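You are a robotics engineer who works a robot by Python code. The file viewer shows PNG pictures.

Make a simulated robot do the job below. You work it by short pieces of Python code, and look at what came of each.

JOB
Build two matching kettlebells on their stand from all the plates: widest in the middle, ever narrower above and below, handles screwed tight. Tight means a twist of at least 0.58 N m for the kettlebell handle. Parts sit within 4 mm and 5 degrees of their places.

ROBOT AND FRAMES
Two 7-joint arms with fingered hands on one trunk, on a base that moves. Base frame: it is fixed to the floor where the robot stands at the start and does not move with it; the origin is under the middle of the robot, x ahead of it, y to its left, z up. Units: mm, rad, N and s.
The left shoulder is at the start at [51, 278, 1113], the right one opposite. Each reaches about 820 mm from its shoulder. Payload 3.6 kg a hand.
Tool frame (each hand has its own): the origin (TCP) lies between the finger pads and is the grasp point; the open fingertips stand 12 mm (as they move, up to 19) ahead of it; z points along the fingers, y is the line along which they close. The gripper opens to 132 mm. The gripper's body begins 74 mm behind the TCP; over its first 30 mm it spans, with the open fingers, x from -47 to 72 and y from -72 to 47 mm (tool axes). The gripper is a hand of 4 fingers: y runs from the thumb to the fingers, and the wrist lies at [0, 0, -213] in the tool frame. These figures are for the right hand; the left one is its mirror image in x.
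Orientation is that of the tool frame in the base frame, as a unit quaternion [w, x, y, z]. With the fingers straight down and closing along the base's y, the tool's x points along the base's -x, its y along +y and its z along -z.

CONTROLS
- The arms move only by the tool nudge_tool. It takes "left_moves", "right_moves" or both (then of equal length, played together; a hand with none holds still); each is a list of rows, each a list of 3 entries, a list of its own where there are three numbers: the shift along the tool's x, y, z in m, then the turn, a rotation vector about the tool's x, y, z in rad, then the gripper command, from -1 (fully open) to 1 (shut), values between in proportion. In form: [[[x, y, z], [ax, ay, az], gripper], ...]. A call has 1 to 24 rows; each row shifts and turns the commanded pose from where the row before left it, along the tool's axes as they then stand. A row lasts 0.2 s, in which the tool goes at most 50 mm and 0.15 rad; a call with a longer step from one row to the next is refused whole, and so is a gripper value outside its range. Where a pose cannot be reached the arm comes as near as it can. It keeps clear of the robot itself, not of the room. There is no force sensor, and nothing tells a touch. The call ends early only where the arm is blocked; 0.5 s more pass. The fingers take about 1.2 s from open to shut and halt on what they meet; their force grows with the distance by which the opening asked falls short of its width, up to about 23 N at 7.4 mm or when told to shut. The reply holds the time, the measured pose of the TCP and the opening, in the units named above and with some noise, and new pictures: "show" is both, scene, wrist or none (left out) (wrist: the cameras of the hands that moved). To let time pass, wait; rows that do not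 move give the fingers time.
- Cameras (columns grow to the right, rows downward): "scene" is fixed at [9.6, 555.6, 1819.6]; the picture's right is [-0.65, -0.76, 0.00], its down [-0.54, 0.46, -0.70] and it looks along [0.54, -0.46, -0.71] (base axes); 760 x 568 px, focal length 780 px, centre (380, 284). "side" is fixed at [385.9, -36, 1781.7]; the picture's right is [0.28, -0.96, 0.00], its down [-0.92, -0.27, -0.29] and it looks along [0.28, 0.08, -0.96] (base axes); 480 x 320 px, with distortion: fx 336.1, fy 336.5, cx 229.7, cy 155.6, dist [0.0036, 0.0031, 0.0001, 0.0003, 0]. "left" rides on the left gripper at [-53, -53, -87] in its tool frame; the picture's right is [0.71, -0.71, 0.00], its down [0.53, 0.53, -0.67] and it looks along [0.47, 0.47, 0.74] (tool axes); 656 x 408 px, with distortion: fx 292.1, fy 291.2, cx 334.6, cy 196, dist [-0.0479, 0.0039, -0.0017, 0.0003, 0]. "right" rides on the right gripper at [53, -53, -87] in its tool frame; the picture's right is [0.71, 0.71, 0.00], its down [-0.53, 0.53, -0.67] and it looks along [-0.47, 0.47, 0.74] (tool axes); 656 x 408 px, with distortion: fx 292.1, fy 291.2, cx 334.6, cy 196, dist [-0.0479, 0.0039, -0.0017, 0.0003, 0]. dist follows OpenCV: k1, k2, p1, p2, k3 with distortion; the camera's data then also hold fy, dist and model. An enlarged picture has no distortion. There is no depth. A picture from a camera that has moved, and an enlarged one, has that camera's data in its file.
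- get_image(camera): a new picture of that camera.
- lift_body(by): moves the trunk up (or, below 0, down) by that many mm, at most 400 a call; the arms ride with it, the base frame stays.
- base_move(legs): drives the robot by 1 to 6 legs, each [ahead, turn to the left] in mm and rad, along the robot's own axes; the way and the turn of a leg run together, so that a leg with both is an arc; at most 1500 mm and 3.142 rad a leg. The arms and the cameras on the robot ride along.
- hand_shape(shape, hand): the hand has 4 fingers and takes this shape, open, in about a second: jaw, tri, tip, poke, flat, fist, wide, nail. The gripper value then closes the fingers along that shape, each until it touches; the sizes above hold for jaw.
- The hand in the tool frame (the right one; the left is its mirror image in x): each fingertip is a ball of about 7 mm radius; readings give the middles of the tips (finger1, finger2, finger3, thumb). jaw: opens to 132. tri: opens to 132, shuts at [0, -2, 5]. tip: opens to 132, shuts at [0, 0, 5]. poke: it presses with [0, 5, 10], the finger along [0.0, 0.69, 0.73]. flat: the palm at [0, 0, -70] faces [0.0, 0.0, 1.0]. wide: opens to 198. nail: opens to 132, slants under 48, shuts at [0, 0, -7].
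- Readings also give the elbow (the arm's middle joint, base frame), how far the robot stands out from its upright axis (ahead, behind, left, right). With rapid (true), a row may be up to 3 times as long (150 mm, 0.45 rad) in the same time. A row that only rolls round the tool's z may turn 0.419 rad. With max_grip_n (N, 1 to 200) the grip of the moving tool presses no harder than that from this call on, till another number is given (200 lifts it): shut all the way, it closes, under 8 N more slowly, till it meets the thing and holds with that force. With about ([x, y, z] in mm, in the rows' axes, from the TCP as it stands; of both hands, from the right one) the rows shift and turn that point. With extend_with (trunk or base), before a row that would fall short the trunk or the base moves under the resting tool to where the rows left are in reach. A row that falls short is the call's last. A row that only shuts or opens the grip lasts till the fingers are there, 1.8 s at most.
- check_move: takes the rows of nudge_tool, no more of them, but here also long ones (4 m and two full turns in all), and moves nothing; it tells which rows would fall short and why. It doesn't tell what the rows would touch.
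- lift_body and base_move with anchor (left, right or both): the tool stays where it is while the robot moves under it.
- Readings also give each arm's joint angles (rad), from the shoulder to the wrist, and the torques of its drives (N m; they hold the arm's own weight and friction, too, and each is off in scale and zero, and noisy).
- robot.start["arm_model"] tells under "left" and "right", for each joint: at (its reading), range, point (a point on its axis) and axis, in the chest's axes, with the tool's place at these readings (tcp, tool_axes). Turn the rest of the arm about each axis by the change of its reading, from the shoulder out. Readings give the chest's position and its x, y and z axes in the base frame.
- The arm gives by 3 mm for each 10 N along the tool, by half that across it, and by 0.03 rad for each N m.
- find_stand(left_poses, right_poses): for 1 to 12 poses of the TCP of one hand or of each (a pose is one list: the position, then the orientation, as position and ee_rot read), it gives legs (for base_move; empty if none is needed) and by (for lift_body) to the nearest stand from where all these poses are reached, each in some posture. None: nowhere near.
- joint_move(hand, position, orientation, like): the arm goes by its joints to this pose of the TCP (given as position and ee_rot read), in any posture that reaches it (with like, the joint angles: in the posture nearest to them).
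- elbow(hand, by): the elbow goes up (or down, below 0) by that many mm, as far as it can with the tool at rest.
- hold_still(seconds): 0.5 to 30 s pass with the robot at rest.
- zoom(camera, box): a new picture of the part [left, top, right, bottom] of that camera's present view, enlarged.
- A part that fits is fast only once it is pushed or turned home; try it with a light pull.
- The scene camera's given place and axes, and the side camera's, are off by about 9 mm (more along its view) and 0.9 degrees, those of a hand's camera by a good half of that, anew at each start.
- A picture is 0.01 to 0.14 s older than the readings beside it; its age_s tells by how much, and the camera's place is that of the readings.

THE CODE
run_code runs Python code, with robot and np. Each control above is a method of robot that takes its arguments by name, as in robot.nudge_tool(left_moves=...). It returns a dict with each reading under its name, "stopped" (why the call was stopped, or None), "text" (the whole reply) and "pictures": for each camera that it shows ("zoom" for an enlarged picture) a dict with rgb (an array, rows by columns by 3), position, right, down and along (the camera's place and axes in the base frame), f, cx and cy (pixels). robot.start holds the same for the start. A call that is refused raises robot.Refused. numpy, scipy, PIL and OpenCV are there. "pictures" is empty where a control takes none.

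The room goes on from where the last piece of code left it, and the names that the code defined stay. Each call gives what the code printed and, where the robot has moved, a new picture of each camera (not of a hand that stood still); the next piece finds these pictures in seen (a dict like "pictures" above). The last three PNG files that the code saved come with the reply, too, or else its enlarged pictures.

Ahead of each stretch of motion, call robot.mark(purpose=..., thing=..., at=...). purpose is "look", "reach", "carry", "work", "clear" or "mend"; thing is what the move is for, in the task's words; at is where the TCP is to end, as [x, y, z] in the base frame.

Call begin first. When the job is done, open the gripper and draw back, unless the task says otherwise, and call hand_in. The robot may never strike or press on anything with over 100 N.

Request:
begin()

```text
The code runs in /workdir/runs/start0.
clock: 0.0
left_position: [399.8, 125.2, 975.9]
left_ee_rot: [0.0, 0.0, 1.0, 0.0]
left_grip_width: 131.8
left_shape: jaw
left_fingertips: [[-72.9, 0.4, 5.0], [-0.9, 72.7, 5.1], [73.0, 0.4, 5.3], [0.0, -73.0, 5.5]]
left_joint angles: [1.403, 0.745, -0.904, 1.943, -1.517, 1.874, -0.105]
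left_joint torques: [14.34, 3.52, 5.12, -0.16, 0.07, -0.01, -0.08]
left_elbow: [341.6, 397.1, 1102.2]
right_position: [364.7, -204.7, 985.7]
right_ee_rot: [-0.001, 0.001, 1.0, 0.0]
right_grip_width: 132.1
right_shape: jaw
right_fingertips: [[72.1, 0.2, 4.9], [0.2, 72.0, 4.8], [-71.9, -0.2, 5.1], [-0.9, -72.9, 4.6]]
right_joint angles: [1.365, 1.054, -0.881, 2.164, 1.761, -1.803, -0.155]
right_joint torques: [10.99, 5.2, 4.13, -1.1, -0.1, 0.18, 0.08]
right_elbow: [295.1, -475.5, 1125.9]
trunk travel left (down, up): [-375.0, 301.0]
robot x, y, heading: [-2.6, 0.5, -0.0]
stands out: [480.0, 257.0, 462.0, 544.0]
chest position: [10.5, -0.1, 1098.7]
chest axes: [[0.9987, 0.0, -0.0502], [0.0, 1.0, 0.0], [0.0502, 0.0, 0.9987]]
at 0 s; pictures: scene, right, left, side
```

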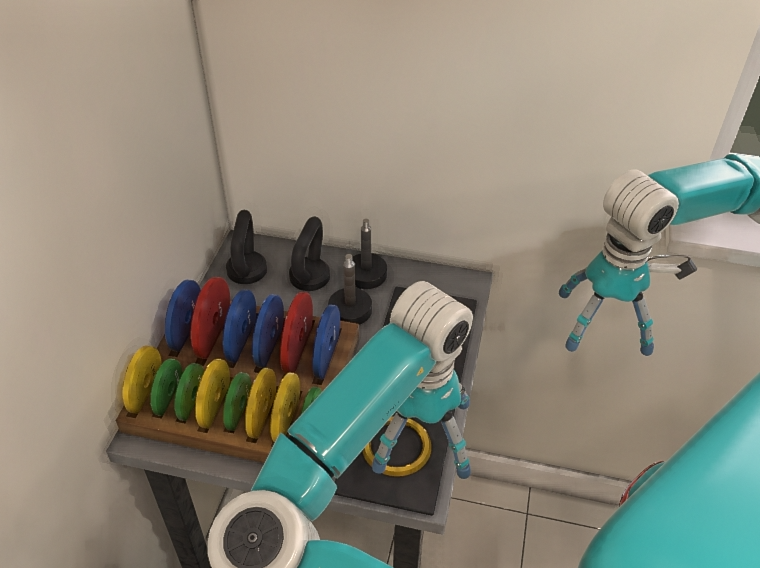

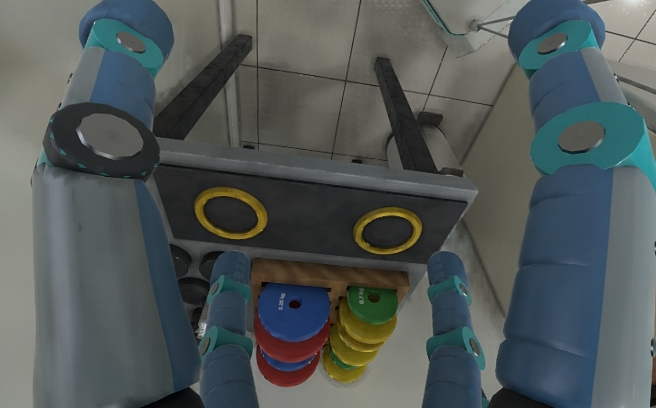

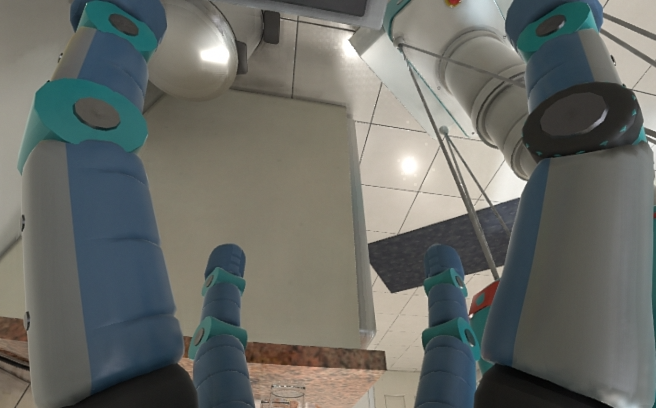

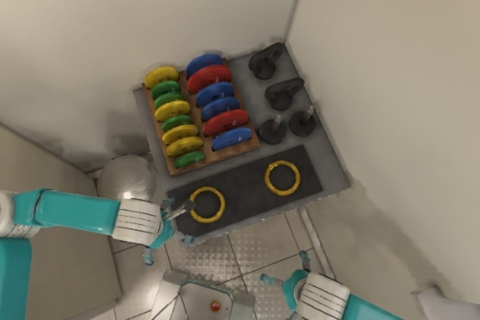

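```python
import numpy as np, json
from PIL import Image
print(robot.start.keys())
for k,v in robot.start.items():
    if k not in('pictures','text'): print(k, v)
for k,p in robot.start['pictures'].items():
    print(k,{a:b for a,b in p.items() if a!='rgb'})
z1=robot.zoom(camera='side',box=[130,30,360,250])
z2=robot.zoom(camera='scene',box=[100,190,400,480])
z3=robot.zoom(camera='scene',box=[215,195,405,335])
for z in (z1,z2,z3):
    p=z['pictures']['zoom']; print(p['rgb'].shape,{a:b for a,b in p.items() if a!='rgb'})
```

```text
dict_keys(['stopped', 'text', 'clock', 'left_position', 'left_ee_rot', 'left_grip_width', 'left_shape', 'left_fingertips', 'left_joint angles', 'left_joint torques', 'left_elbow', 'right_position', 'right_ee_rot', 'right_grip_width', 'right_shape', 'right_fingertips', 'right_joint angles', 'right_joint torques', 'right_elbow', 'trunk travel left (down, up)', 'robot x, y, heading', 'stands out', 'chest position', 'chest axes', 'pictures', 'arm_model'])
stopped None
clock 0.0
left_position [399.8, 125.2, 975.9]
left_ee_rot [0.0, 0.0, 1.0, 0.0]
left_grip_width 131.8
left_shape jaw
left_fingertips [[-72.9, 0.4, 5.0], [-0.9, 72.7, 5.1], [73.0, 0.4, 5.3], [0.0, -73.0, 5.5]]
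left_joint angles [1.403, 0.745, -0.904, 1.943, -1.517, 1.874, -0.105]
left_joint torques [14.34, 3.52, 5.12, -0.16, 0.07, -0.01, -0.08]
left_elbow [341.6, 397.1, 1102.2]
right_position [364.7, -204.7, 985.7]
right_ee_rot [-0.001, 0.001, 1.0, 0.0]
right_grip_width 132.1
right_shape jaw
right_fingertips [[72.1, 0.2, 4.9], [0.2, 72.0, 4.8], [-71.9, -0.2, 5.1], [-0.9, -72.9, 4.6]]
right_joint angles [1.365, 1.054, -0.881, 2.164, 1.761, -1.803, -0.155]
right_joint torques [10.99, 5.2, 4.13, -1.1, -0.1, 0.18, 0.08]
right_elbow [295.1, -475.5, 1125.9]
trunk travel left (down, up) [-375.0, 301.0]
robot x, y, heading [-2.6, 0.5, -0.0]
stands out [480.0, 257.0, 462.0, 544.0]
chest position [10.5, -0.1, 1098.7]
chest axes [[0.9987, 0.0, -0.0502], [0.0, 1.0, 0.0], [0.0502, 0.0, 0.9987]]
arm_model {'left': {'at': [1.40307, 0.74578, -0.90426, 1.94185, -1.51687, 1.87396, -0.10472], 'range': [[-1.15192, 2.96706], [-0.40143, 2.56563], [-2.56563, 2.56563], [0.03491, 2.51327], [-2.86234, 2.86234], [-2.00713, 2.00713], [-3.00197, 3.00197]], 'point': [[18.9, 214.6, 1.5], [38.7, 277.7, 17.5], [122.0, 320.4, 16.0], [329.0, 395.6, 21.9], [365.6, 311.6, 52.8], [382.2, 125.7, 112.2], [385.0, 125.7, 57.3]], 'axis': [[0.0003, -0.9553, -0.2955], [0.166, -0.2914, 0.9421], [-0.8896, -0.4565, 0.0155], [0.1326, -0.2908, -0.9476], [-0.0848, 0.9492, -0.3031], [0.9933, 0.1046, 0.05], [-0.0502, 0.0, 0.9987]], 'slides': [False, False, False, False, False, False, False], 'tcp': [392.9, 125.7, -100.4], 'tool_axes': [[-0.9987, -0.0002, -0.0502], [-0.0002, 1.0, 0.0], [0.0502, 0.0, -0.9987]]}, 'right': {'at': [1.36485, 1.05435, -0.88139, 2.16386, 1.76139, -1.80258, -0.15481], 'range': [[-1.15192, 2.96706], [-0.40143, 2.56563], [-2.56563, 2.56563], [0.03491, 2.51327], [-2.86234, 2.86234], [-2.00713, 2.00713], [-3.00197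, 3.00197]], 'point': [[18.9, -214.6, 1.5], [38.5, -277.9, 16.8], [105.3, -343.2, 22.4], [280.0, -475.6, 45.2], [320.5, -392.6, 73.8], [347.4, -204.3, 120.1], [350.2, -204.3, 65.2]], 'axis': [[-0.0003, -0.9553, 0.2955], [-0.2036, -0.2893, -0.9354], [0.7133, -0.6982, 0.0607], [-0.2696, -0.1934, 0.9434], [0.1378, 0.9618, 0.2365], [0.9869, -0.1536, 0.0497], [0.0503, -0.0004, -0.9987]], 'slides': [False, False, False, False, False, False, False], 'tcp': [358.1, -204.3, -92.5], 'tool_axes': [[-0.9987, -0.0006, -0.0503], [-0.0005, 1.0, -0.0004], [0.0503, -0.0004, -0.9987]]}}
scene {'position': array([   9.6,  555.6, 1819.6]), 'right': array([-0.6489, -0.7609,  0.    ]), 'down': array([-0.5396,  0.4602, -0.705 ]), 'along': array([ 0.5364, -0.4575, -0.7092]), 'f': 780.3, 'cx': 380.0, 'cy': 284.0, 'age_s': 0.107}
right {'position': array([ 311.2, -258.3, 1073.5]), 'right': array([-0.7078,  0.7064,  0.0016]), 'down': array([0.5267, 0.5262, 0.6676]), 'along': array([ 0.4708,  0.4734, -0.7445]), 'f': 292.1, 'cx': 334.6, 'cy': 196.0, 'fy': 291.2, 'dist': array([-0.0479,  0.0039, -0.0017,  0.0003,  0.    ]), 'model': 'radial', 'age_s': 0.122}
left {'position': array([ 452.8,   74. , 1063.3]), 'right': array([-0.7069, -0.7073,  0.0014]), 'down': array([-0.5249,  0.5258,  0.6693]), 'along': array([-0.4741,  0.4724, -0.743 ]), 'f': 292.1, 'cx': 334.6, 'cy': 196.0, 'fy': 291.2, 'dist': array([-0.0479,  0.0039, -0.0017,  0.0003,  0.    ]), 'model': 'radial', 'age_s': 0.11}
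side {'position': array([ 385.9,  -36. , 1781.7]), 'right': array([ 0.2789, -0.9603,  0.    ]), 'down': array([-0.9181, -0.2667, -0.2932]), 'along': array([ 0.2816,  0.0818, -0.956 ]), 'f': 336.1, 'cx': 229.7, 'cy': 155.6, 'fy': 336.5, 'dist': array([0.0036, 0.0031, 0.0001, 0.0003, 0.    ]), 'model': 'radial', 'age_s': 0.105}
(320, 480, 3) {'position': array([ 385.9,  -36. , 1781.7]), 'right': array([ 0.2789, -0.9603,  0.    ]), 'down': array([-0.9181, -0.2667, -0.2932]), 'along': array([ 0.2816,  0.0818, -0.956 ]), 'f': 489.8, 'cx': 217.7, 'cy': 182.6, 'age_s': 0.105}
(568, 760, 3) {'position': array([   9.6,  555.6, 1819.6]), 'right': array([-0.6489, -0.7609,  0.    ]), 'down': array([-0.5396,  0.4602, -0.705 ]), 'along': array([ 0.5364, -0.4575, -0.7092]), 'f': 1528.3, 'cx': 634.6, 'cy': 184.1, 'age_s': 0.107}
(568, 760, 3) {'position': array([   9.6,  555.6, 1819.6]), 'right': array([-0.6489, -0.7609,  0.    ]), 'down': array([-0.5396,  0.4602, -0.705 ]), 'along': array([ 0.5364, -0.4575, -0.7092]), 'f': 3121.1, 'cx': 660.0, 'cy': 360.0, 'age_s': 0.107}
at 0 s; pictures: 002_zoom.png, 003_zoom.png, 004_zoom.png
```

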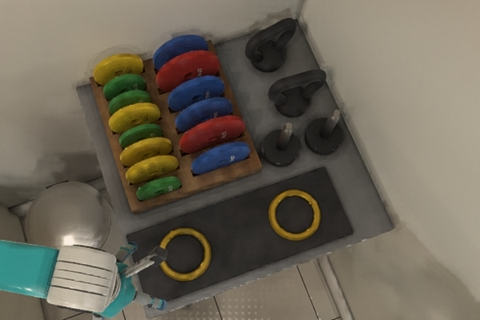

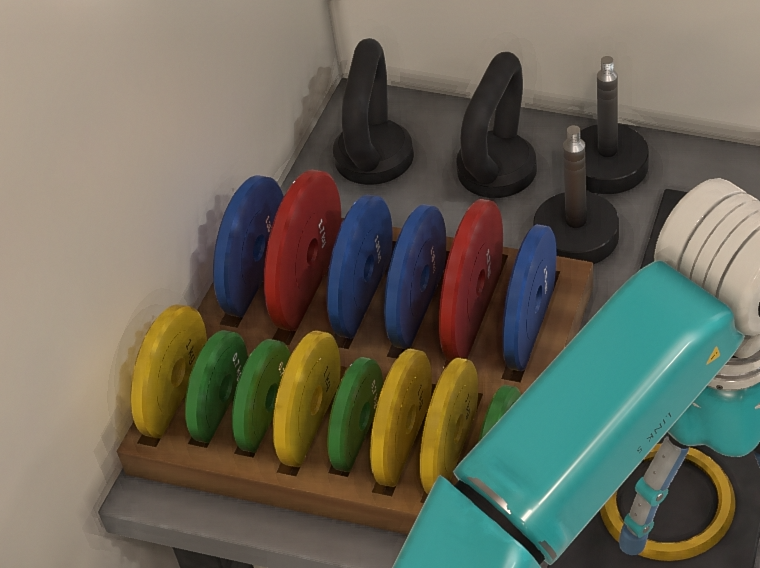

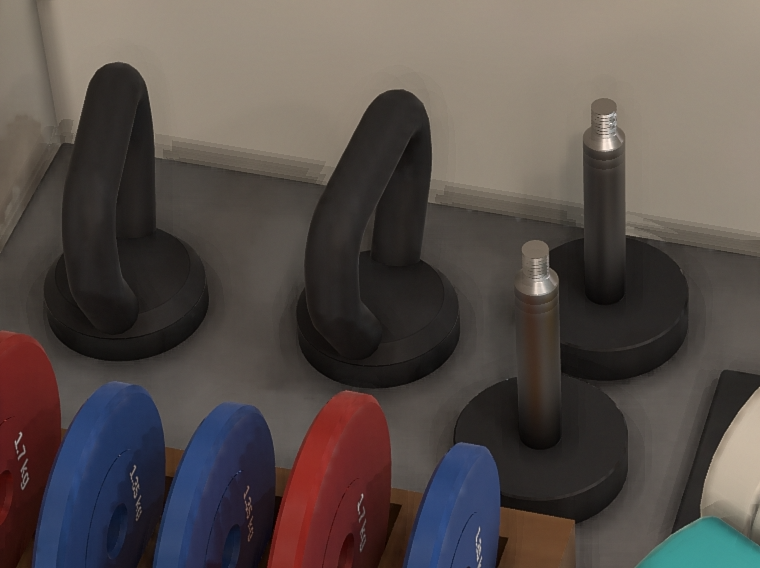

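```python
import pickle, os
Z={}
def zoom(cam,box,name=None):
    z=robot.zoom(camera=cam,box=box)['pictures']['zoom']
    if name: Z[name]=z
    return z
a=zoom('side',[135,45,255,125],'s1')
b=zoom('side',[150,105,270,185],'s2')
c=zoom('side',[230,35,350,155],'s3')
for n in ('s1','s2','s3'):
    Image.fromarray(Z[n]['rgb']).resize((960,640),Image.LANCZOS).save(n+'.png')
    print({a:b for a,b in Z[n].items() if a!='rgb'})
print(os.getcwd())
```

```text
{'position': array([ 385.9,  -36. , 1781.7]), 'right': array([ 0.2789, -0.9603,  0.    ]), 'down': array([-0.9181, -0.2667, -0.2932]), 'along': array([ 0.2816,  0.0818, -0.956 ]), 'f': 1344.7, 'cx': 378.9, 'cy': 441.9, 'age_s': 0.105}
{'position': array([ 385.9,  -36. , 1781.7]), 'right': array([ 0.2789, -0.9603,  0.    ]), 'down': array([-0.9181, -0.2667, -0.2932]), 'along': array([ 0.2816,  0.0818, -0.956 ]), 'f': 1344.7, 'cx': 318.8, 'cy': 202.3, 'age_s': 0.105}
{'position': array([ 385.9,  -36. , 1781.7]), 'right': array([ 0.2789, -0.9603,  0.    ]), 'down': array([-0.9181, -0.2667, -0.2932]), 'along': array([ 0.2816,  0.0818, -0.956 ]), 'f': 897.8, 'cx': 79.0, 'cy': 321.4, 'age_s': 0.105}
/workdir/runs/start0
at 0 s; pictures: s1.png, s2.png, s3.png
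```

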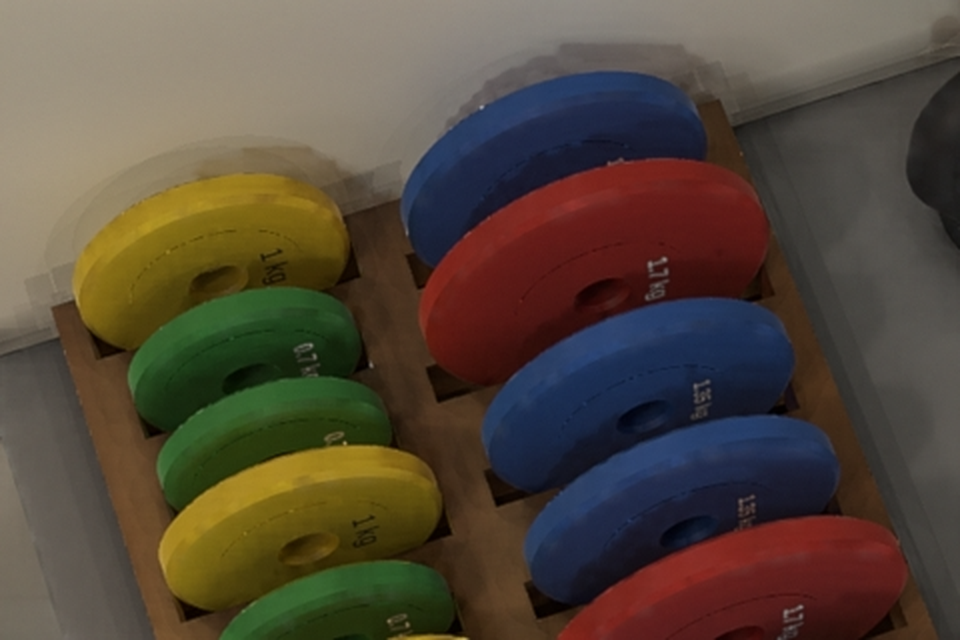

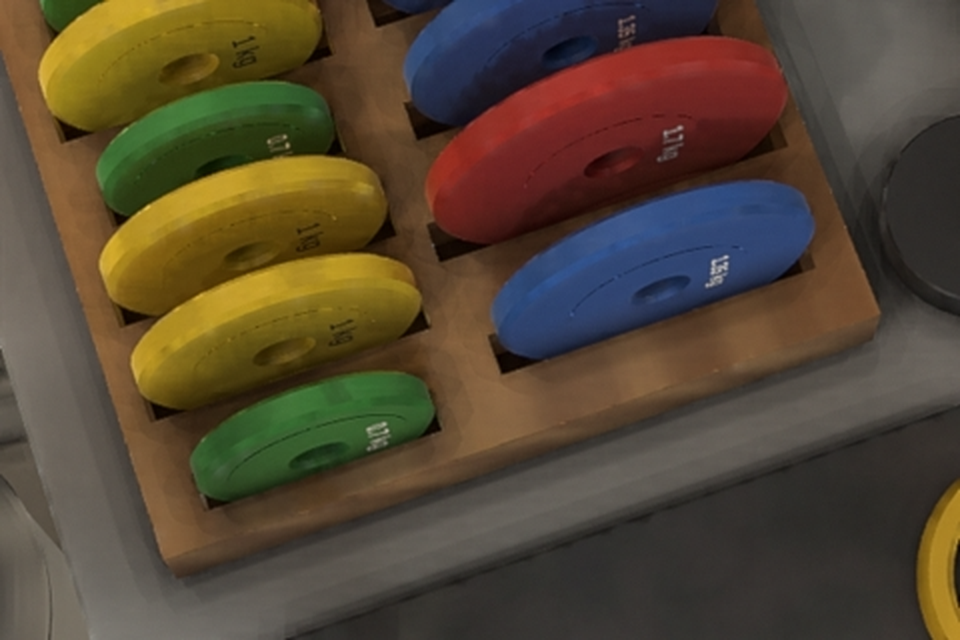

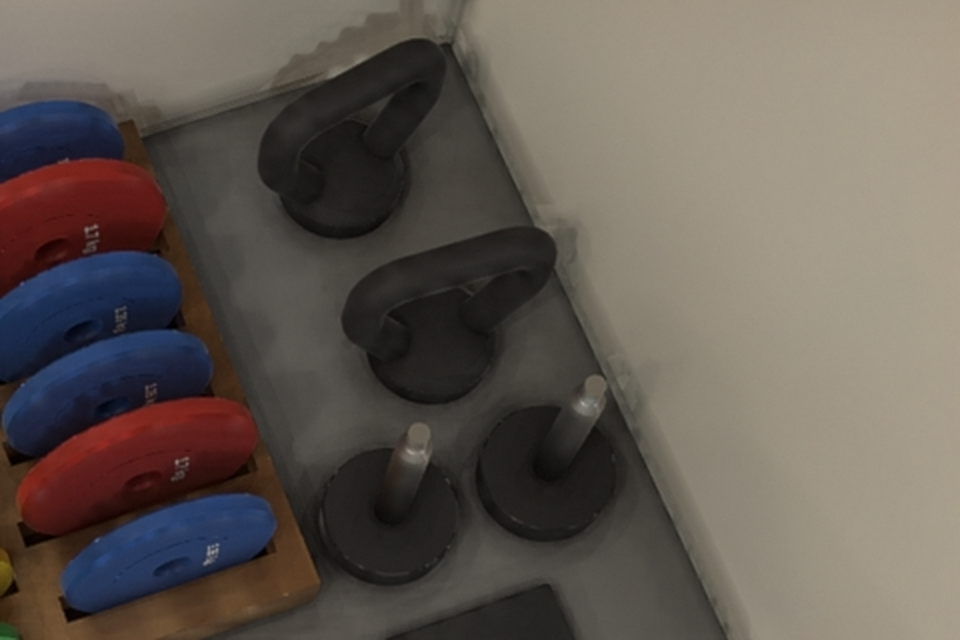

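```python
import cv2
from scipy.spatial.transform import Rotation as Rot
from scipy.optimize import least_squares
np.set_printoptions(precision=2,suppress=True,linewidth=160)
def camR(c): return np.array([c['right'],c['down'],c['along']],float)
def Kd(c):
    K=np.array([[c['f'],0,c['cx']],[0,c.get('fy',c['f']),c['cy']],[0,0,1.]])
    d=np.array(c.get('dist',np.zeros(5)),float)
    return K,d
def proj(c,P):
    P=np.atleast_2d(np.array(P,float))
    Q=(P-c['position'])@camR(c).T
    K,d=Kd(c)
    x=Q[:,0]/Q[:,2];y=Q[:,1]/Q[:,2];r2=x*x+y*y
    k=1+d[0]*r2+d[1]*r2*r2+d[4]*r2**3
    xd=x*k+2*d[2]*x*y+d[3]*(r2+2*x*x); yd=y*k+d[2]*(r2+2*y*y)+2*d[3]*x*y
    return np.c_[K[0,0]*xd+K[0,2],K[1,1]*yd+K[1,2]]
def ray(c,uv):
    K,d=Kd(c)
    n=cv2.undistortPoints(np.array(uv,float).reshape(-1,1,2),K,d).reshape(-1,2)[0]
    v=np.array([n[0],n[1],1])@camR(c)
    return np.array(c['position'],float),v/np.linalg.norm(v)
def onz(c,uv,z):
    o,v=ray(c,uv); return o+v*(z-o[2])/v[2]
def tri(obs):
    A=np.zeros((3,3));b=np.zeros(3);rs=[]
    for c,uv in obs:
        o,v=ray(c,uv);M=np.eye(3)-np.outer(v,v);A+=M;b+=M@o;rs.append((o,M))
    P=np.linalg.solve(A,b)
    return P,[float(np.linalg.norm(M@(P-o))) for o,M in rs]
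S0=robot.start['pictures']
zoom('scene',[380,250,510,350],'c1')
zoom('scene',[330,420,490,560],'c2')
zoom('right',[140,120,500,390],'r1')
for n in ('c1','c2','r1'): print(n,Z[n]['rgb'].shape,{a:b for a,b in Z[n].items() if a!='rgb'})
```

```text
c1 (568, 760, 3) {'position': array([   9.6,  555.6, 1819.6]), 'right': array([-0.65, -0.76,  0.  ]), 'down': array([-0.54,  0.46, -0.7 ]), 'along': array([ 0.54, -0.46, -0.71]), 'f': 4432.0, 'cx': 10.8, 'cy': 193.1, 'age_s': 0.107}
c2 (568, 760, 3) {'position': array([   9.6,  555.6, 1819.6]), 'right': array([-0.65, -0.76,  0.  ]), 'down': array([-0.54,  0.46, -0.7 ]), 'along': array([ 0.54, -0.46, -0.71]), 'f': 3165.7, 'cx': 258.3, 'cy': -551.8, 'age_s': 0.107}
r1 (412, 656, 3) {'position': array([ 311.2, -258.3, 1073.5]), 'right': array([-0.71,  0.71,  0.  ]), 'down': array([0.53, 0.53, 0.67]), 'along': array([ 0.47,  0.47, -0.74]), 'f': 425.8, 'cx': 351.2, 'cy': 113.4, 'age_s': 0.122}
at 0 s; pictures: 008_zoom.png, 009_zoom.png, 010_zoom.png
```

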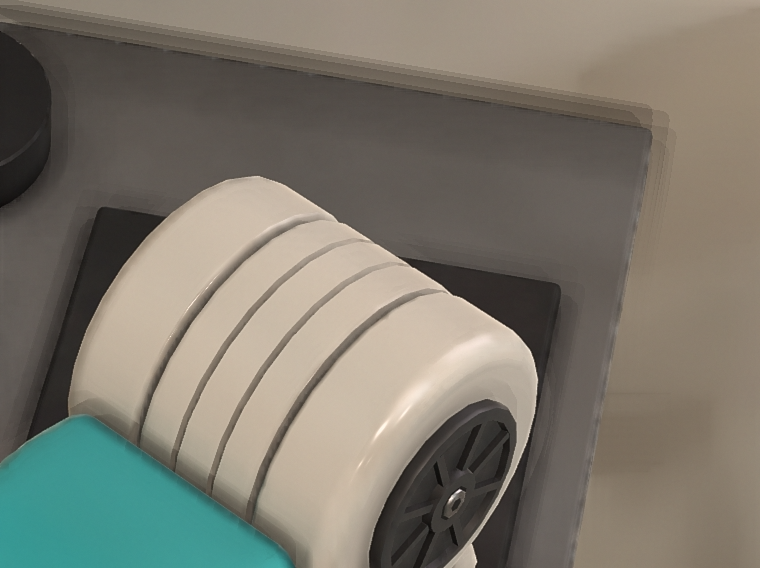

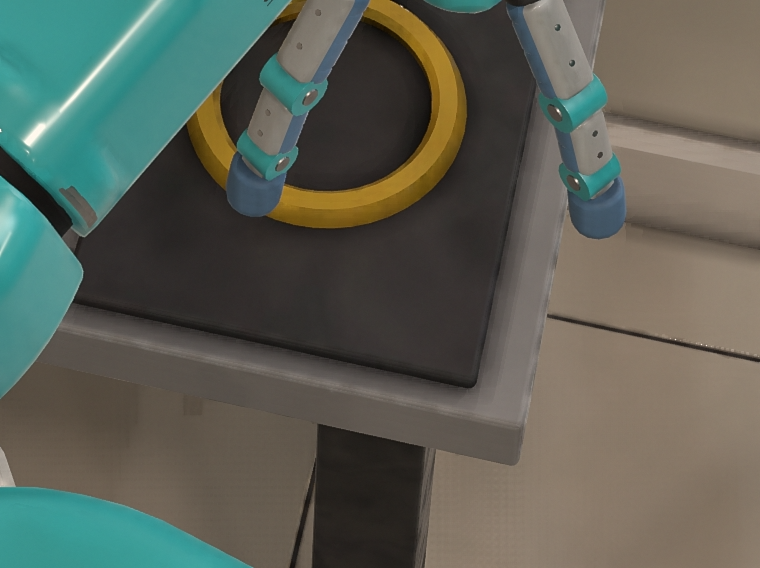

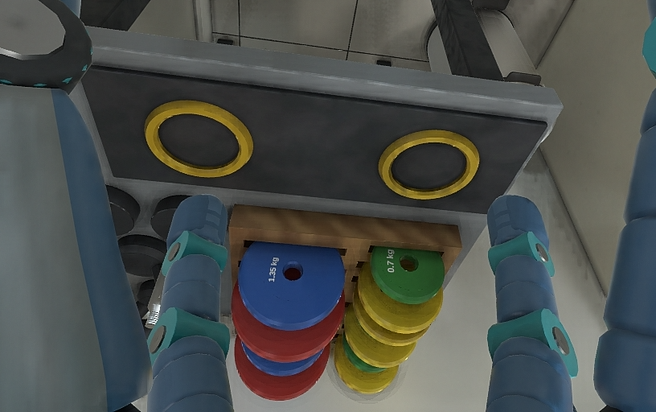

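```python
Z['z1']=z1['pictures']['zoom'];Z['z2']=z2['pictures']['zoom'];Z['z3']=z3['pictures']['zoom']
h=lambda u,v:((u+.5)/2-.5,(v+.5)/2-.5)
print('postA',tri([(Z['z3'],(535,248)),(Z['s3'],h(418,433))]))
print('postB',tri([(Z['z3'],(604,105)),(Z['s3'],h(596,385))]))
print('table far right',tri([(Z['z3'],(63,145)),(Z['s3'],h(449,44))]))
print('table near right',tri([(Z['c1'],(650,130)),(Z['z1'],(394,229))]))
print('table far left',tri([(Z['z2'],(102,512)),(Z['z1'],(76,87))]))
print('table near left',tri([(Z['c2'],(522,428)),(Z['r1'],(561,106))]))
print('mat near left',tri([(Z['c2'],(474,381)),(Z['r1'],(546,124))]))
print('mat near right',tri([(Z['c1'],(558,286)),(Z['z1'],(353,232))]))
print('mat far right',tri([(Z['c1'],(100,209)),(Z['z1'],(325,167))]))
print('ringL',tri([(Z['c2'],(326,108)),(Z['z1'],(185.5,254)),(Z['r1'],(429.5,165))]))
print('ringR',tri([(Z['z1'],(294.5,215)),(Z['r1'],(199,139))]))
print('rack near right top',tri([(Z['z2'],(593,264)),(Z['s2'],h(879,314)),(Z['r1'],(230,226))]))
print('rack far left top',tri([(Z['z2'],(119,452)),(Z['s1'],h(52,307))]))
print('rack near left top',tri([(Z['s2'],h(167,559)),(Z['r1'],(462,246))]))
print('blue hole',tri([(Z['z2'],(541,298)),(Z['s2'],h(661,290)),(Z['r1'],(293,272))]))
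print('green hole',tri([(Z['s2'],h(318,457)),(Z['r1'],(409,263))]))
```

```text
postA (array([812.79, -60.  , 871.58]), [2.9474094188773536, 2.9474094188773834])
postB (array([ 870.74, -148.33,  867.91]), [3.2975852871004285, 3.297585287100132])
table far right (array([1170.12,  -16.57,  719.87]), [0.6971393412374416, 0.697139341237624])
table near right (array([ 706.77, -342.16,  729.18]), [6.089659497146872, 6.089659497146992])
table far left (array([823.76, 439.2 , 740.4 ]), [2.637767777340258, 2.6377677773403243])
table near left (array([370.48, 111.9 , 732.52]), [8.357783474236909, 8.357783474236994])
mat near left (array([392.93, 116.06, 740.51]), [8.290595181994815, 8.290595181994759])
mat near right (array([ 671.69, -257.01,  736.28]), [4.1458791742565895, 4.145879174256641])
mat far right (array([ 803.19, -167.19,  730.15]), [4.514532519247371, 4.514532519247539])
ringL (array([521.15,  77.93, 738.98]), [5.677552793609028, 3.191789365942405, 5.536837084097598])
ringR (array([ 672.75, -132.85,  733.19]), [4.530568329338795, 4.530568329338732])
rack near right top (array([753.63, -31.18, 761.56]), [2.237413187601698, 3.4190361159633267, 2.7163025257577296])
rack far left top (array([842.52, 405.12, 772.25]), [1.69353412301606, 1.6935341230164385])
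rack near left top (array([571.4 , 210.08, 766.98]), [2.752333069021817, 2.752333069021604])
blue hole (array([723.02,  52.45, 804.46]), [1.4950513782102441, 2.1729091430600556, 1.7198304841984136])
green hole (array([623.36, 161.28, 789.74]), [0.5868137288558578, 0.5868137288558752])
at 0 s; pictures: none, as the robot has not moved
```

```python
zoom('scene',[540,160,720,370],'hR')
zoom('side',[60,130,330,320],'floor')
zoom('scene',[540,240,690,365],'hR2')
print(robot.nudge_tool.__doc__)
print([m for m in dir(robot) if not m.startswith('_')])
```

```text
None
['Refused', 'start']
at 0 s; pictures: 011_zoom.png, 012_zoom.png, 013_zoom.png
```

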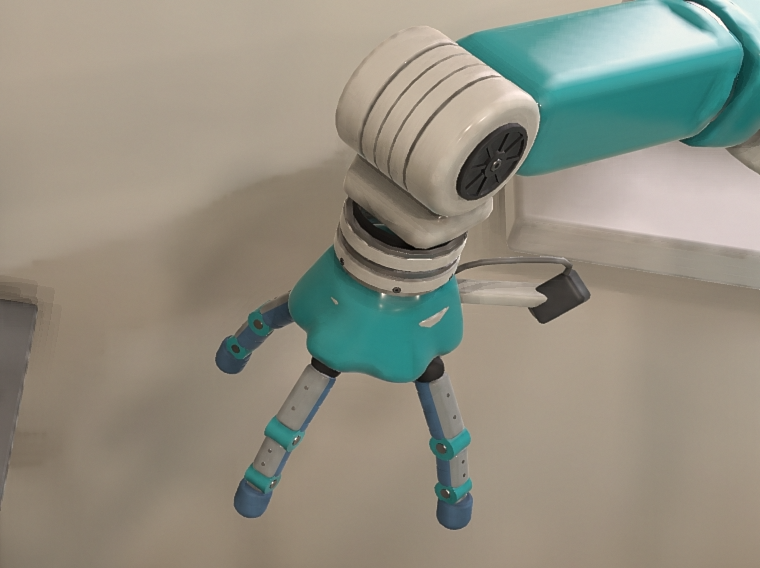

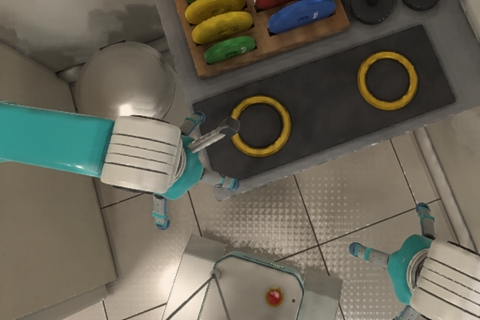

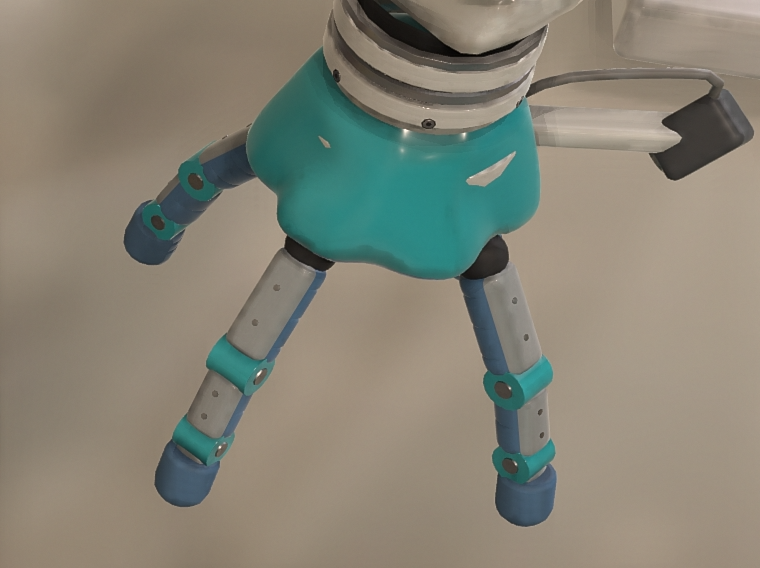

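```python
def q2R(q): q=np.array(q,float); return Rot.from_quat([q[1],q[2],q[3],q[0]]).as_matrix()
def R2q(R): q=Rot.from_matrix(R).as_quat(); return [float(q[3]),float(q[0]),float(q[1]),float(q[2])]
st=robot.start
pR=np.array(st['right_position']);RR=q2R(st['right_ee_rot'])
tipsR=[pR+RR@np.array(t) for t in st['right_fingertips']]
pL=np.array(st['left_position']);RL=q2R(st['left_ee_rot'])
tipsL=[pL+RL@np.array(t) for t in st['left_fingertips']]
print(proj(Z['hR2'],tipsR))
print(proj(Z['c2'],tipsL))
print(proj(Z['floor'],tipsL),proj(Z['floor'],tipsR))
print(proj(S0['right'],tipsR),proj(S0['left'],tipsL))
def onplane(c,uv,p0,n):
    o,v=ray(c,uv); return o+v*np.dot(p0-o,n)/np.dot(v,n)
off=proj(Z['hR2'],tipsR)[0]-np.array([525,497])
print(off)
for nm,uv in dict(tip=(525,497),dip=(524,461),pip=(518,382),mcp=(485,256)).items():
    P=onplane(Z['hR2'],np.array(uv)+off,pR,RR[:,1]); print(nm,RR.T@(P-pR))
off=proj(Z['hR2'],tipsR)[1]-np.array([186,477])
print(off)
for nm,uv in dict(tip=(186,477),dip=(204,441),pip=(241,365),mcp=(310,247)).items():
    P=onplane(Z['hR2'],np.array(uv)+off,pR,RR[:,0]); print(nm,RR.T@(P-pR))
```

```text
[[590.84 487.69]
 [257.61 467.24]
 [224.8  233.61]
 [537.11 247.58]]
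[[338.97 -96.58]
 [317.98 171.15]
 [654.77 197.98]
 [652.81 -76.37]]
[[207.08 123.32]
 [141.86 158.04]
 [172.35 226.06]
 [240.22 188.46]] [[404.57 328.79]
 [364.11 254.5 ]
 [429.12 215.91]
 [472.03 286.9 ]]
[[504.48  52.63]
 [430.41 256.92]
 [237.85 256.03]
 [160.66  51.83]] [[162.56  42.84]
 [237.5  254.06]
 [433.94 254.88]
 [513.07  41.17]]
[65.84 -9.31]
tip [72.07 -0.    5.07]
dip [67.74  0.   -8.07]
pip [ 57.34   0.   -35.39]
mcp [ 34.52  -0.   -72.27]
[71.61 -9.76]
tip [-0.   71.51  5.34]
dip [-0.   66.78 -8.09]
pip [ -0.   57.6 -36.3]
mcp [ -0.    36.77 -73.8 ]
at 0 s; pictures: none, as the robot has not moved
```

```python
zoom('side',[0,100,240,320],'fl2')
zoom('left',[60,0,656,408],'l2')
zoom('right',[130,0,560,230],'r2')
```

```text
at 0 s; pictures: 014_zoom.png, 015_zoom.png, 016_zoom.png
```

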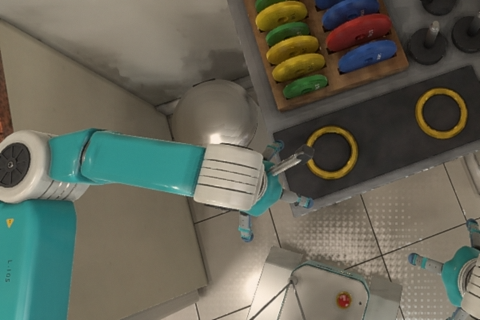

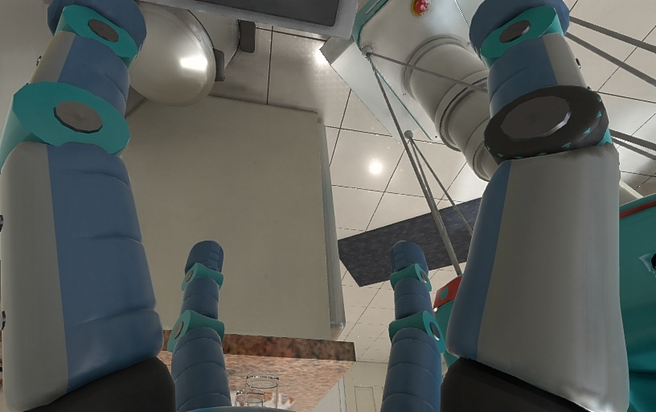

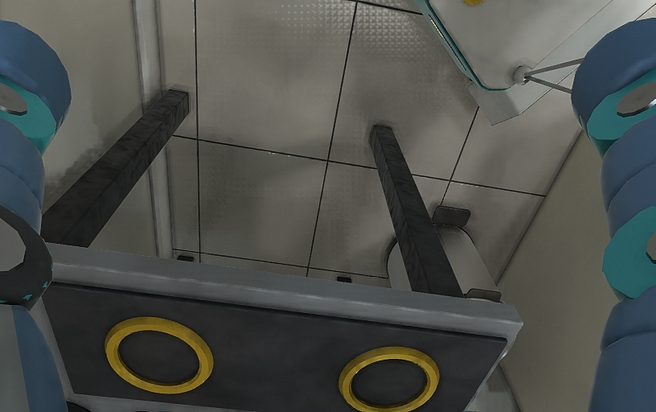

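```python
ang=np.radians(35.8);O=np.array([370.5,112,0])
U=np.array([np.cos(ang),np.sin(ang),0]);V=np.array([-np.sin(ang),np.cos(ang),0]);W=np.array([0,0,1.])
T=np.c_[U,V,W]
def tb(P): return (np.array(P,float)-O)@T
def bs(p): return O+np.array(p,float)@T.T
r2=Z['r2'];fl=Z['floor'];l2=Z['l2'];fl2=Z['fl2']
print('leg R foot',tb(onz(r2,(188,93),0)),'leg L foot',tb(onz(r2,(372,126),0)),tb(onz(r2,(392,126),0)))
print('wall R',tb(onz(r2,(160,20),0)),tb(onz(r2,(172,240),0)))
print('wall far',tb(onz(r2,(250,260),0)))
print('cab',tb(onz(r2,(545,195),0)),tb(onz(r2,(583,135),0)),tb(onz(fl2,(208,283),0)),tb(onz(l2,(323,112),0)))
print('counter',tb(onz(l2,(355,343),880)),tb(onz(l2,(230,335),880)), tb(onz(fl2,(12,130),900)))
print('base corner',tri([(r2,(493,124)),(fl,(192,235))]),tri([(r2,(523,73)),(fl,(216,271)),(l2,(368,52))]))
print('base right',onz(fl,(342,279),150))
print('bin top',tb(tri([(l2,(165,60)),(fl,(125,85))])[0]))
Rdown=np.c_[-np.array([1,0,0.]),[0,1,0],[0,0,-1]]
def pose(p,R): return [float(x) for x in p]+R2q(R)
def Rz(a): return Rot.from_rotvec([0,0,a]).as_matrix()
for pts in ([[530,-110,830]],[[530,-255,850]],[[490,-450,860]],[[530,-110,830],[530,-255,850],[100,-116,800]]):
    r=robot.find_stand(left_poses=[pose(bs(p),Rz(ang+np.pi/4)@Rdown) for p in pts]); print(r['text'])
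r=robot.find_stand(right_poses=[pose(bs([490,-450,860]),Rz(ang+np.pi/4)@Rdown)]); print(r)
```

```text
leg R foot [  20.16 -500.05    0.  ] leg L foot [ 21.53 -71.65   0.  ] [ 13.92 -24.82   0.  ]
wall R [-107.11 -552.61    0.  ] [ 409.39 -556.35    0.  ]
wall far [ 440.75 -332.71    0.  ]
cab [114.64 423.21   0.  ] [-40.12 434.56   0.  ] [-54.42 424.95   0.  ] [-102.8   395.68    0.  ]
counter [-125.34  422.64  880.  ] [ 95.55 420.97 880.  ] [308.35 418.18 900.  ]
base corner (array([239.18, 248.76,  33.42]), [11.945576103466015, 11.945576103465854]) (array([186.88, 110.19, 249.67]), [19.216178284961575, 23.765073349059374, 12.444727418212002])
base right [ 266.64 -191.52  150.  ]
bin top [431.63 223.98 183.14]
legs: [[0.0, -0.464], [335.4, 0.0], [0.0, -0.059]]
by: 0.0
legs: [[0.0, -0.464], [335.4, 0.0], [0.0, -0.059]]
by: -100.0
legs: [[0.0, -0.644], [375.0, 0.0], [0.0, -0.403]]
by: 0.0
legs: [[0.0, -0.464], [335.4, 0.0], [0.0, -0.059]]
by: 200.0
{'stopped': None, 'text': 'legs: None\nby: None', 'legs': None, 'by': None, 'pictures': {}}
at 0 s; pictures: scene, side
```

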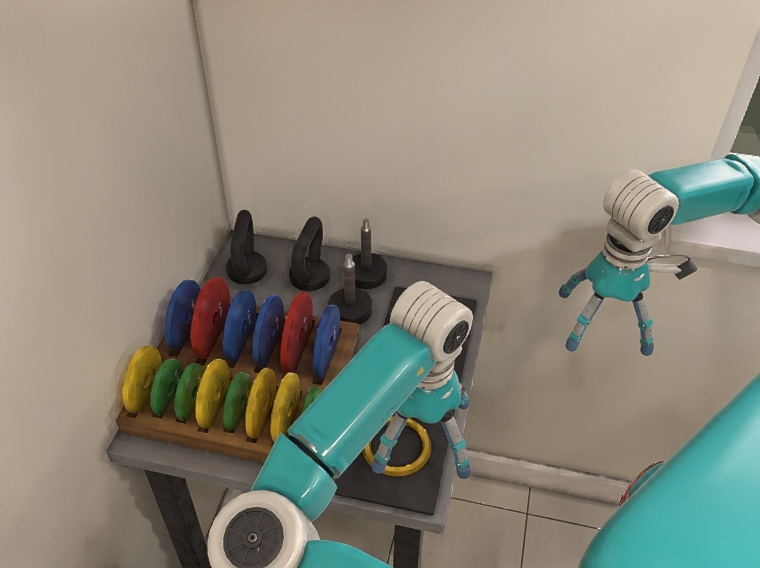

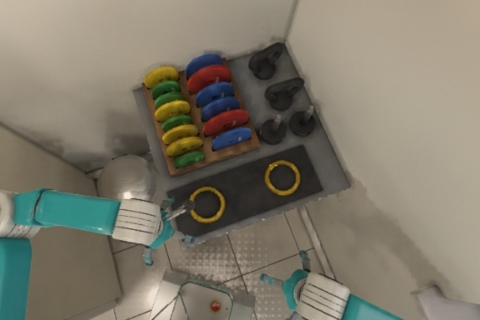

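```python
def row_to(p0,R0,p1,R1,g):
    return [[float(x) for x in R0.T@(np.array(p1)-p0)/1000],[float(x) for x in Rot.from_matrix(R0.T@R1).as_rotvec()],float(g)]
for x in (600,650,700,750,800,850,900):
    r=robot.check_move(left_moves=[row_to(pL,RL,[x,278,850],RL,-1)])
    print(x,r['text'])
print(r.keys())
```

```text
600 every row is in reach
left fingertips at the last pose, as now bent (base frame): [[672.0, 279.0, 846.0], [599.0, 352.0, 846.0], [526.0, 279.0, 846.0], [599.0, 206.0, 846.0]]
650 every row is in reach
left fingertips at the last pose, as now bent (base frame): [[722.0, 279.0, 846.0], [649.0, 352.0, 846.0], [576.0, 279.0, 846.0], [649.0, 206.0, 846.0]]
700 left hand would fall short: row 1 (row 1: the arm is stretched; short by 55.0 mm and 0.0 rad; no clear posture reaches the last pose from here; it does with the base 100.0 mm ahead and 0.0 to the left; it does with the tool turned by [0.0, -0.524, 0.0] rad about the base axes; with extend_with the robot looks for a place from which the rows are in reach)
left fingertips at the last pose, as now bent (base frame): [[772.0, 279.0, 846.0], [699.0, 352.0, 846.0], [626.0, 279.0, 846.0], [699.0, 206.0, 846.0]]
750 left hand would fall short: row 1 (row 1: the arm is stretched; short by 110.0 mm and 0.0 rad; no clear posture reaches the last pose from here; it does with the base 200.0 mm ahead and 0.0 to the left; with extend_with the robot looks for a place from which the rows are in reach)
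left fingertips at the last pose, as now bent (base frame): [[822.0, 279.0, 846.0], [749.0, 352.0, 846.0], [676.0, 279.0, 846.0], [749.0, 206.0, 846.0]]
800 left hand would fall short: row 1 (row 1: the arm is stretched; short by 162.0 mm and 0.0 rad; no clear posture reaches the last pose from here; it does with the base 200.0 mm ahead and 0.0 to the left; with extend_with the robot looks for a place from which the rows are in reach)
left fingertips at the last pose, as now bent (base frame): [[872.0, 279.0, 846.0], [799.0, 352.0, 846.0], [726.0, 279.0, 846.0], [799.0, 206.0, 846.0]]
850 left hand would fall short: row 1 (row 1: the arm is stretched; short by 215.0 mm and 0.0 rad; no clear posture reaches the last pose from here; it does with the base 300.0 mm ahead and 0.0 to the left; with extend_with the robot looks for a place from which the rows are in reach)
left fingertips at the last pose, as now bent (base frame): [[922.0, 279.0, 846.0], [849.0, 352.0, 846.0], [776.0, 279.0, 846.0], [849.0, 206.0, 846.0]]
900 left hand would fall short: row 1 (row 1: the arm is stretched; short by 267.0 mm and 0.0 rad; no clear posture reaches the last pose from here; it does with the base 300.0 mm ahead and 0.0 to the left; with extend_with the robot looks for a place from which the rows are in reach)
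left fingertips at the last pose, as now bent (base frame): [[972.0, 279.0, 846.0], [899.0, 352.0, 846.0], [826.0, 279.0, 846.0], [899.0, 206.0, 846.0]]
dict_keys(['stopped', 'text', 'left hand would fall short', 'left fingertips at the last pose, as now bent (base frame)', 'pictures'])
at 0 s; pictures: scene, side
```

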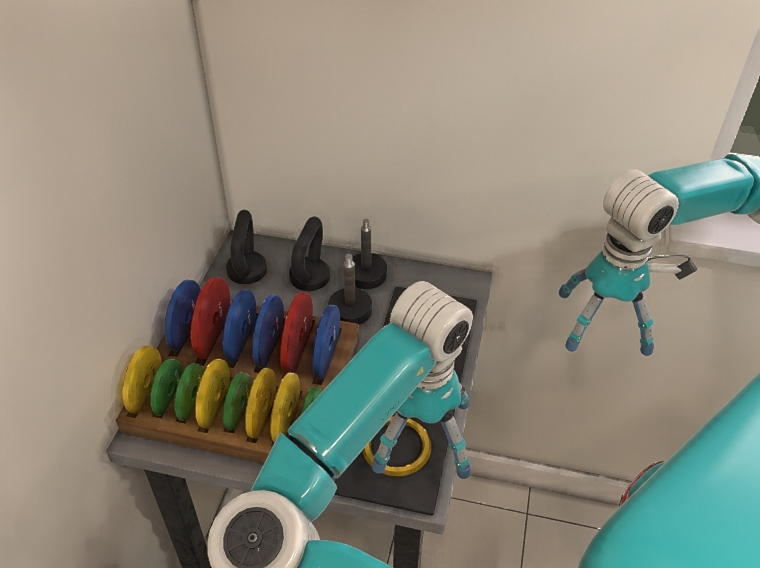

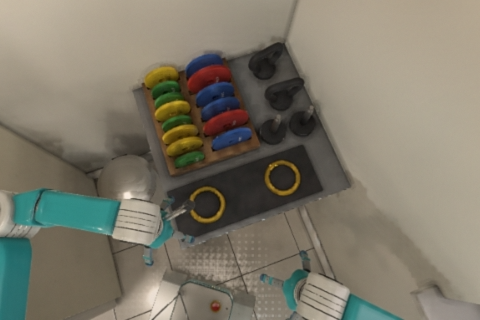

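```python
def mosaic(cam,box,scale,size):
    # returns a virtual pinhole camera picture of the box at the scale
    w,hh=size
    tw,th=w/scale,hh/scale
    l,t,r,b=box
    xs=np.linspace(l,r-tw,max(1,int(np.ceil((r-l-8)/(tw-8))))) if r-l>tw else [l]
    ys=np.linspace(t,b-th,max(1,int(np.ceil((b-t-8)/(th-8))))) if b-t>th else [t]
    tiles=[robot.zoom(camera=cam,box=[float(x),float(y),float(x+tw),float(y+th)])['pictures']['zoom'] for y in ys for x in xs]
    t0=tiles[0]
    Wd,Hd=int((r-l)*scale),int((b-t)*scale)
    acc=np.zeros((Hd,Wd,3),np.float32);wt=np.zeros((Hd,Wd),np.float32)
    for q in tiles:
        s=t0['f']/q['f']
        M=np.array([[s,0,t0['cx']-s*q['cx']],[0,s,t0['cy']-s*q['cy']]])
        m=np.zeros(q['rgb'].shape[:2],np.float32);m[2:-2,2:-2]=1;m=cv2.GaussianBlur(m,(0,0),3)**4+1e-4
        acc+=cv2.warpAffine(q['rgb'].astype(np.float32)*m[...,None],M,(Wd,Hd));wt+=cv2.warpAffine(m,M,(Wd,Hd))
    out=dict(t0);out['rgb']=np.clip(acc/np.maximum(wt,1e-6)[...,None],0,255).astype(np.uint8)
    return out
Z['Ms']=mosaic('side',[125,32,365,272],6,(480,320))
Z['Mc']=mosaic('scene',[100,195,500,545],4,(760,568))
def gam(im,g=0.7): return (255*(im/255.)**g).astype(np.uint8)
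Image.fromarray(gam(Z['Ms']['rgb'])).save('Ms.png');Image.fromarray(gam(Z['Mc']['rgb'])).save('Mc.png')
print(Z['Ms']['rgb'].shape,Z['Mc']['rgb'].shape,Z['Ms']['f'],Z['Mc']['f'])
```

```text
(1440, 1440, 3) (1400, 1600, 3) 2017.8 3121.1
at 0 s; pictures: Ms.png, Mc.png
```

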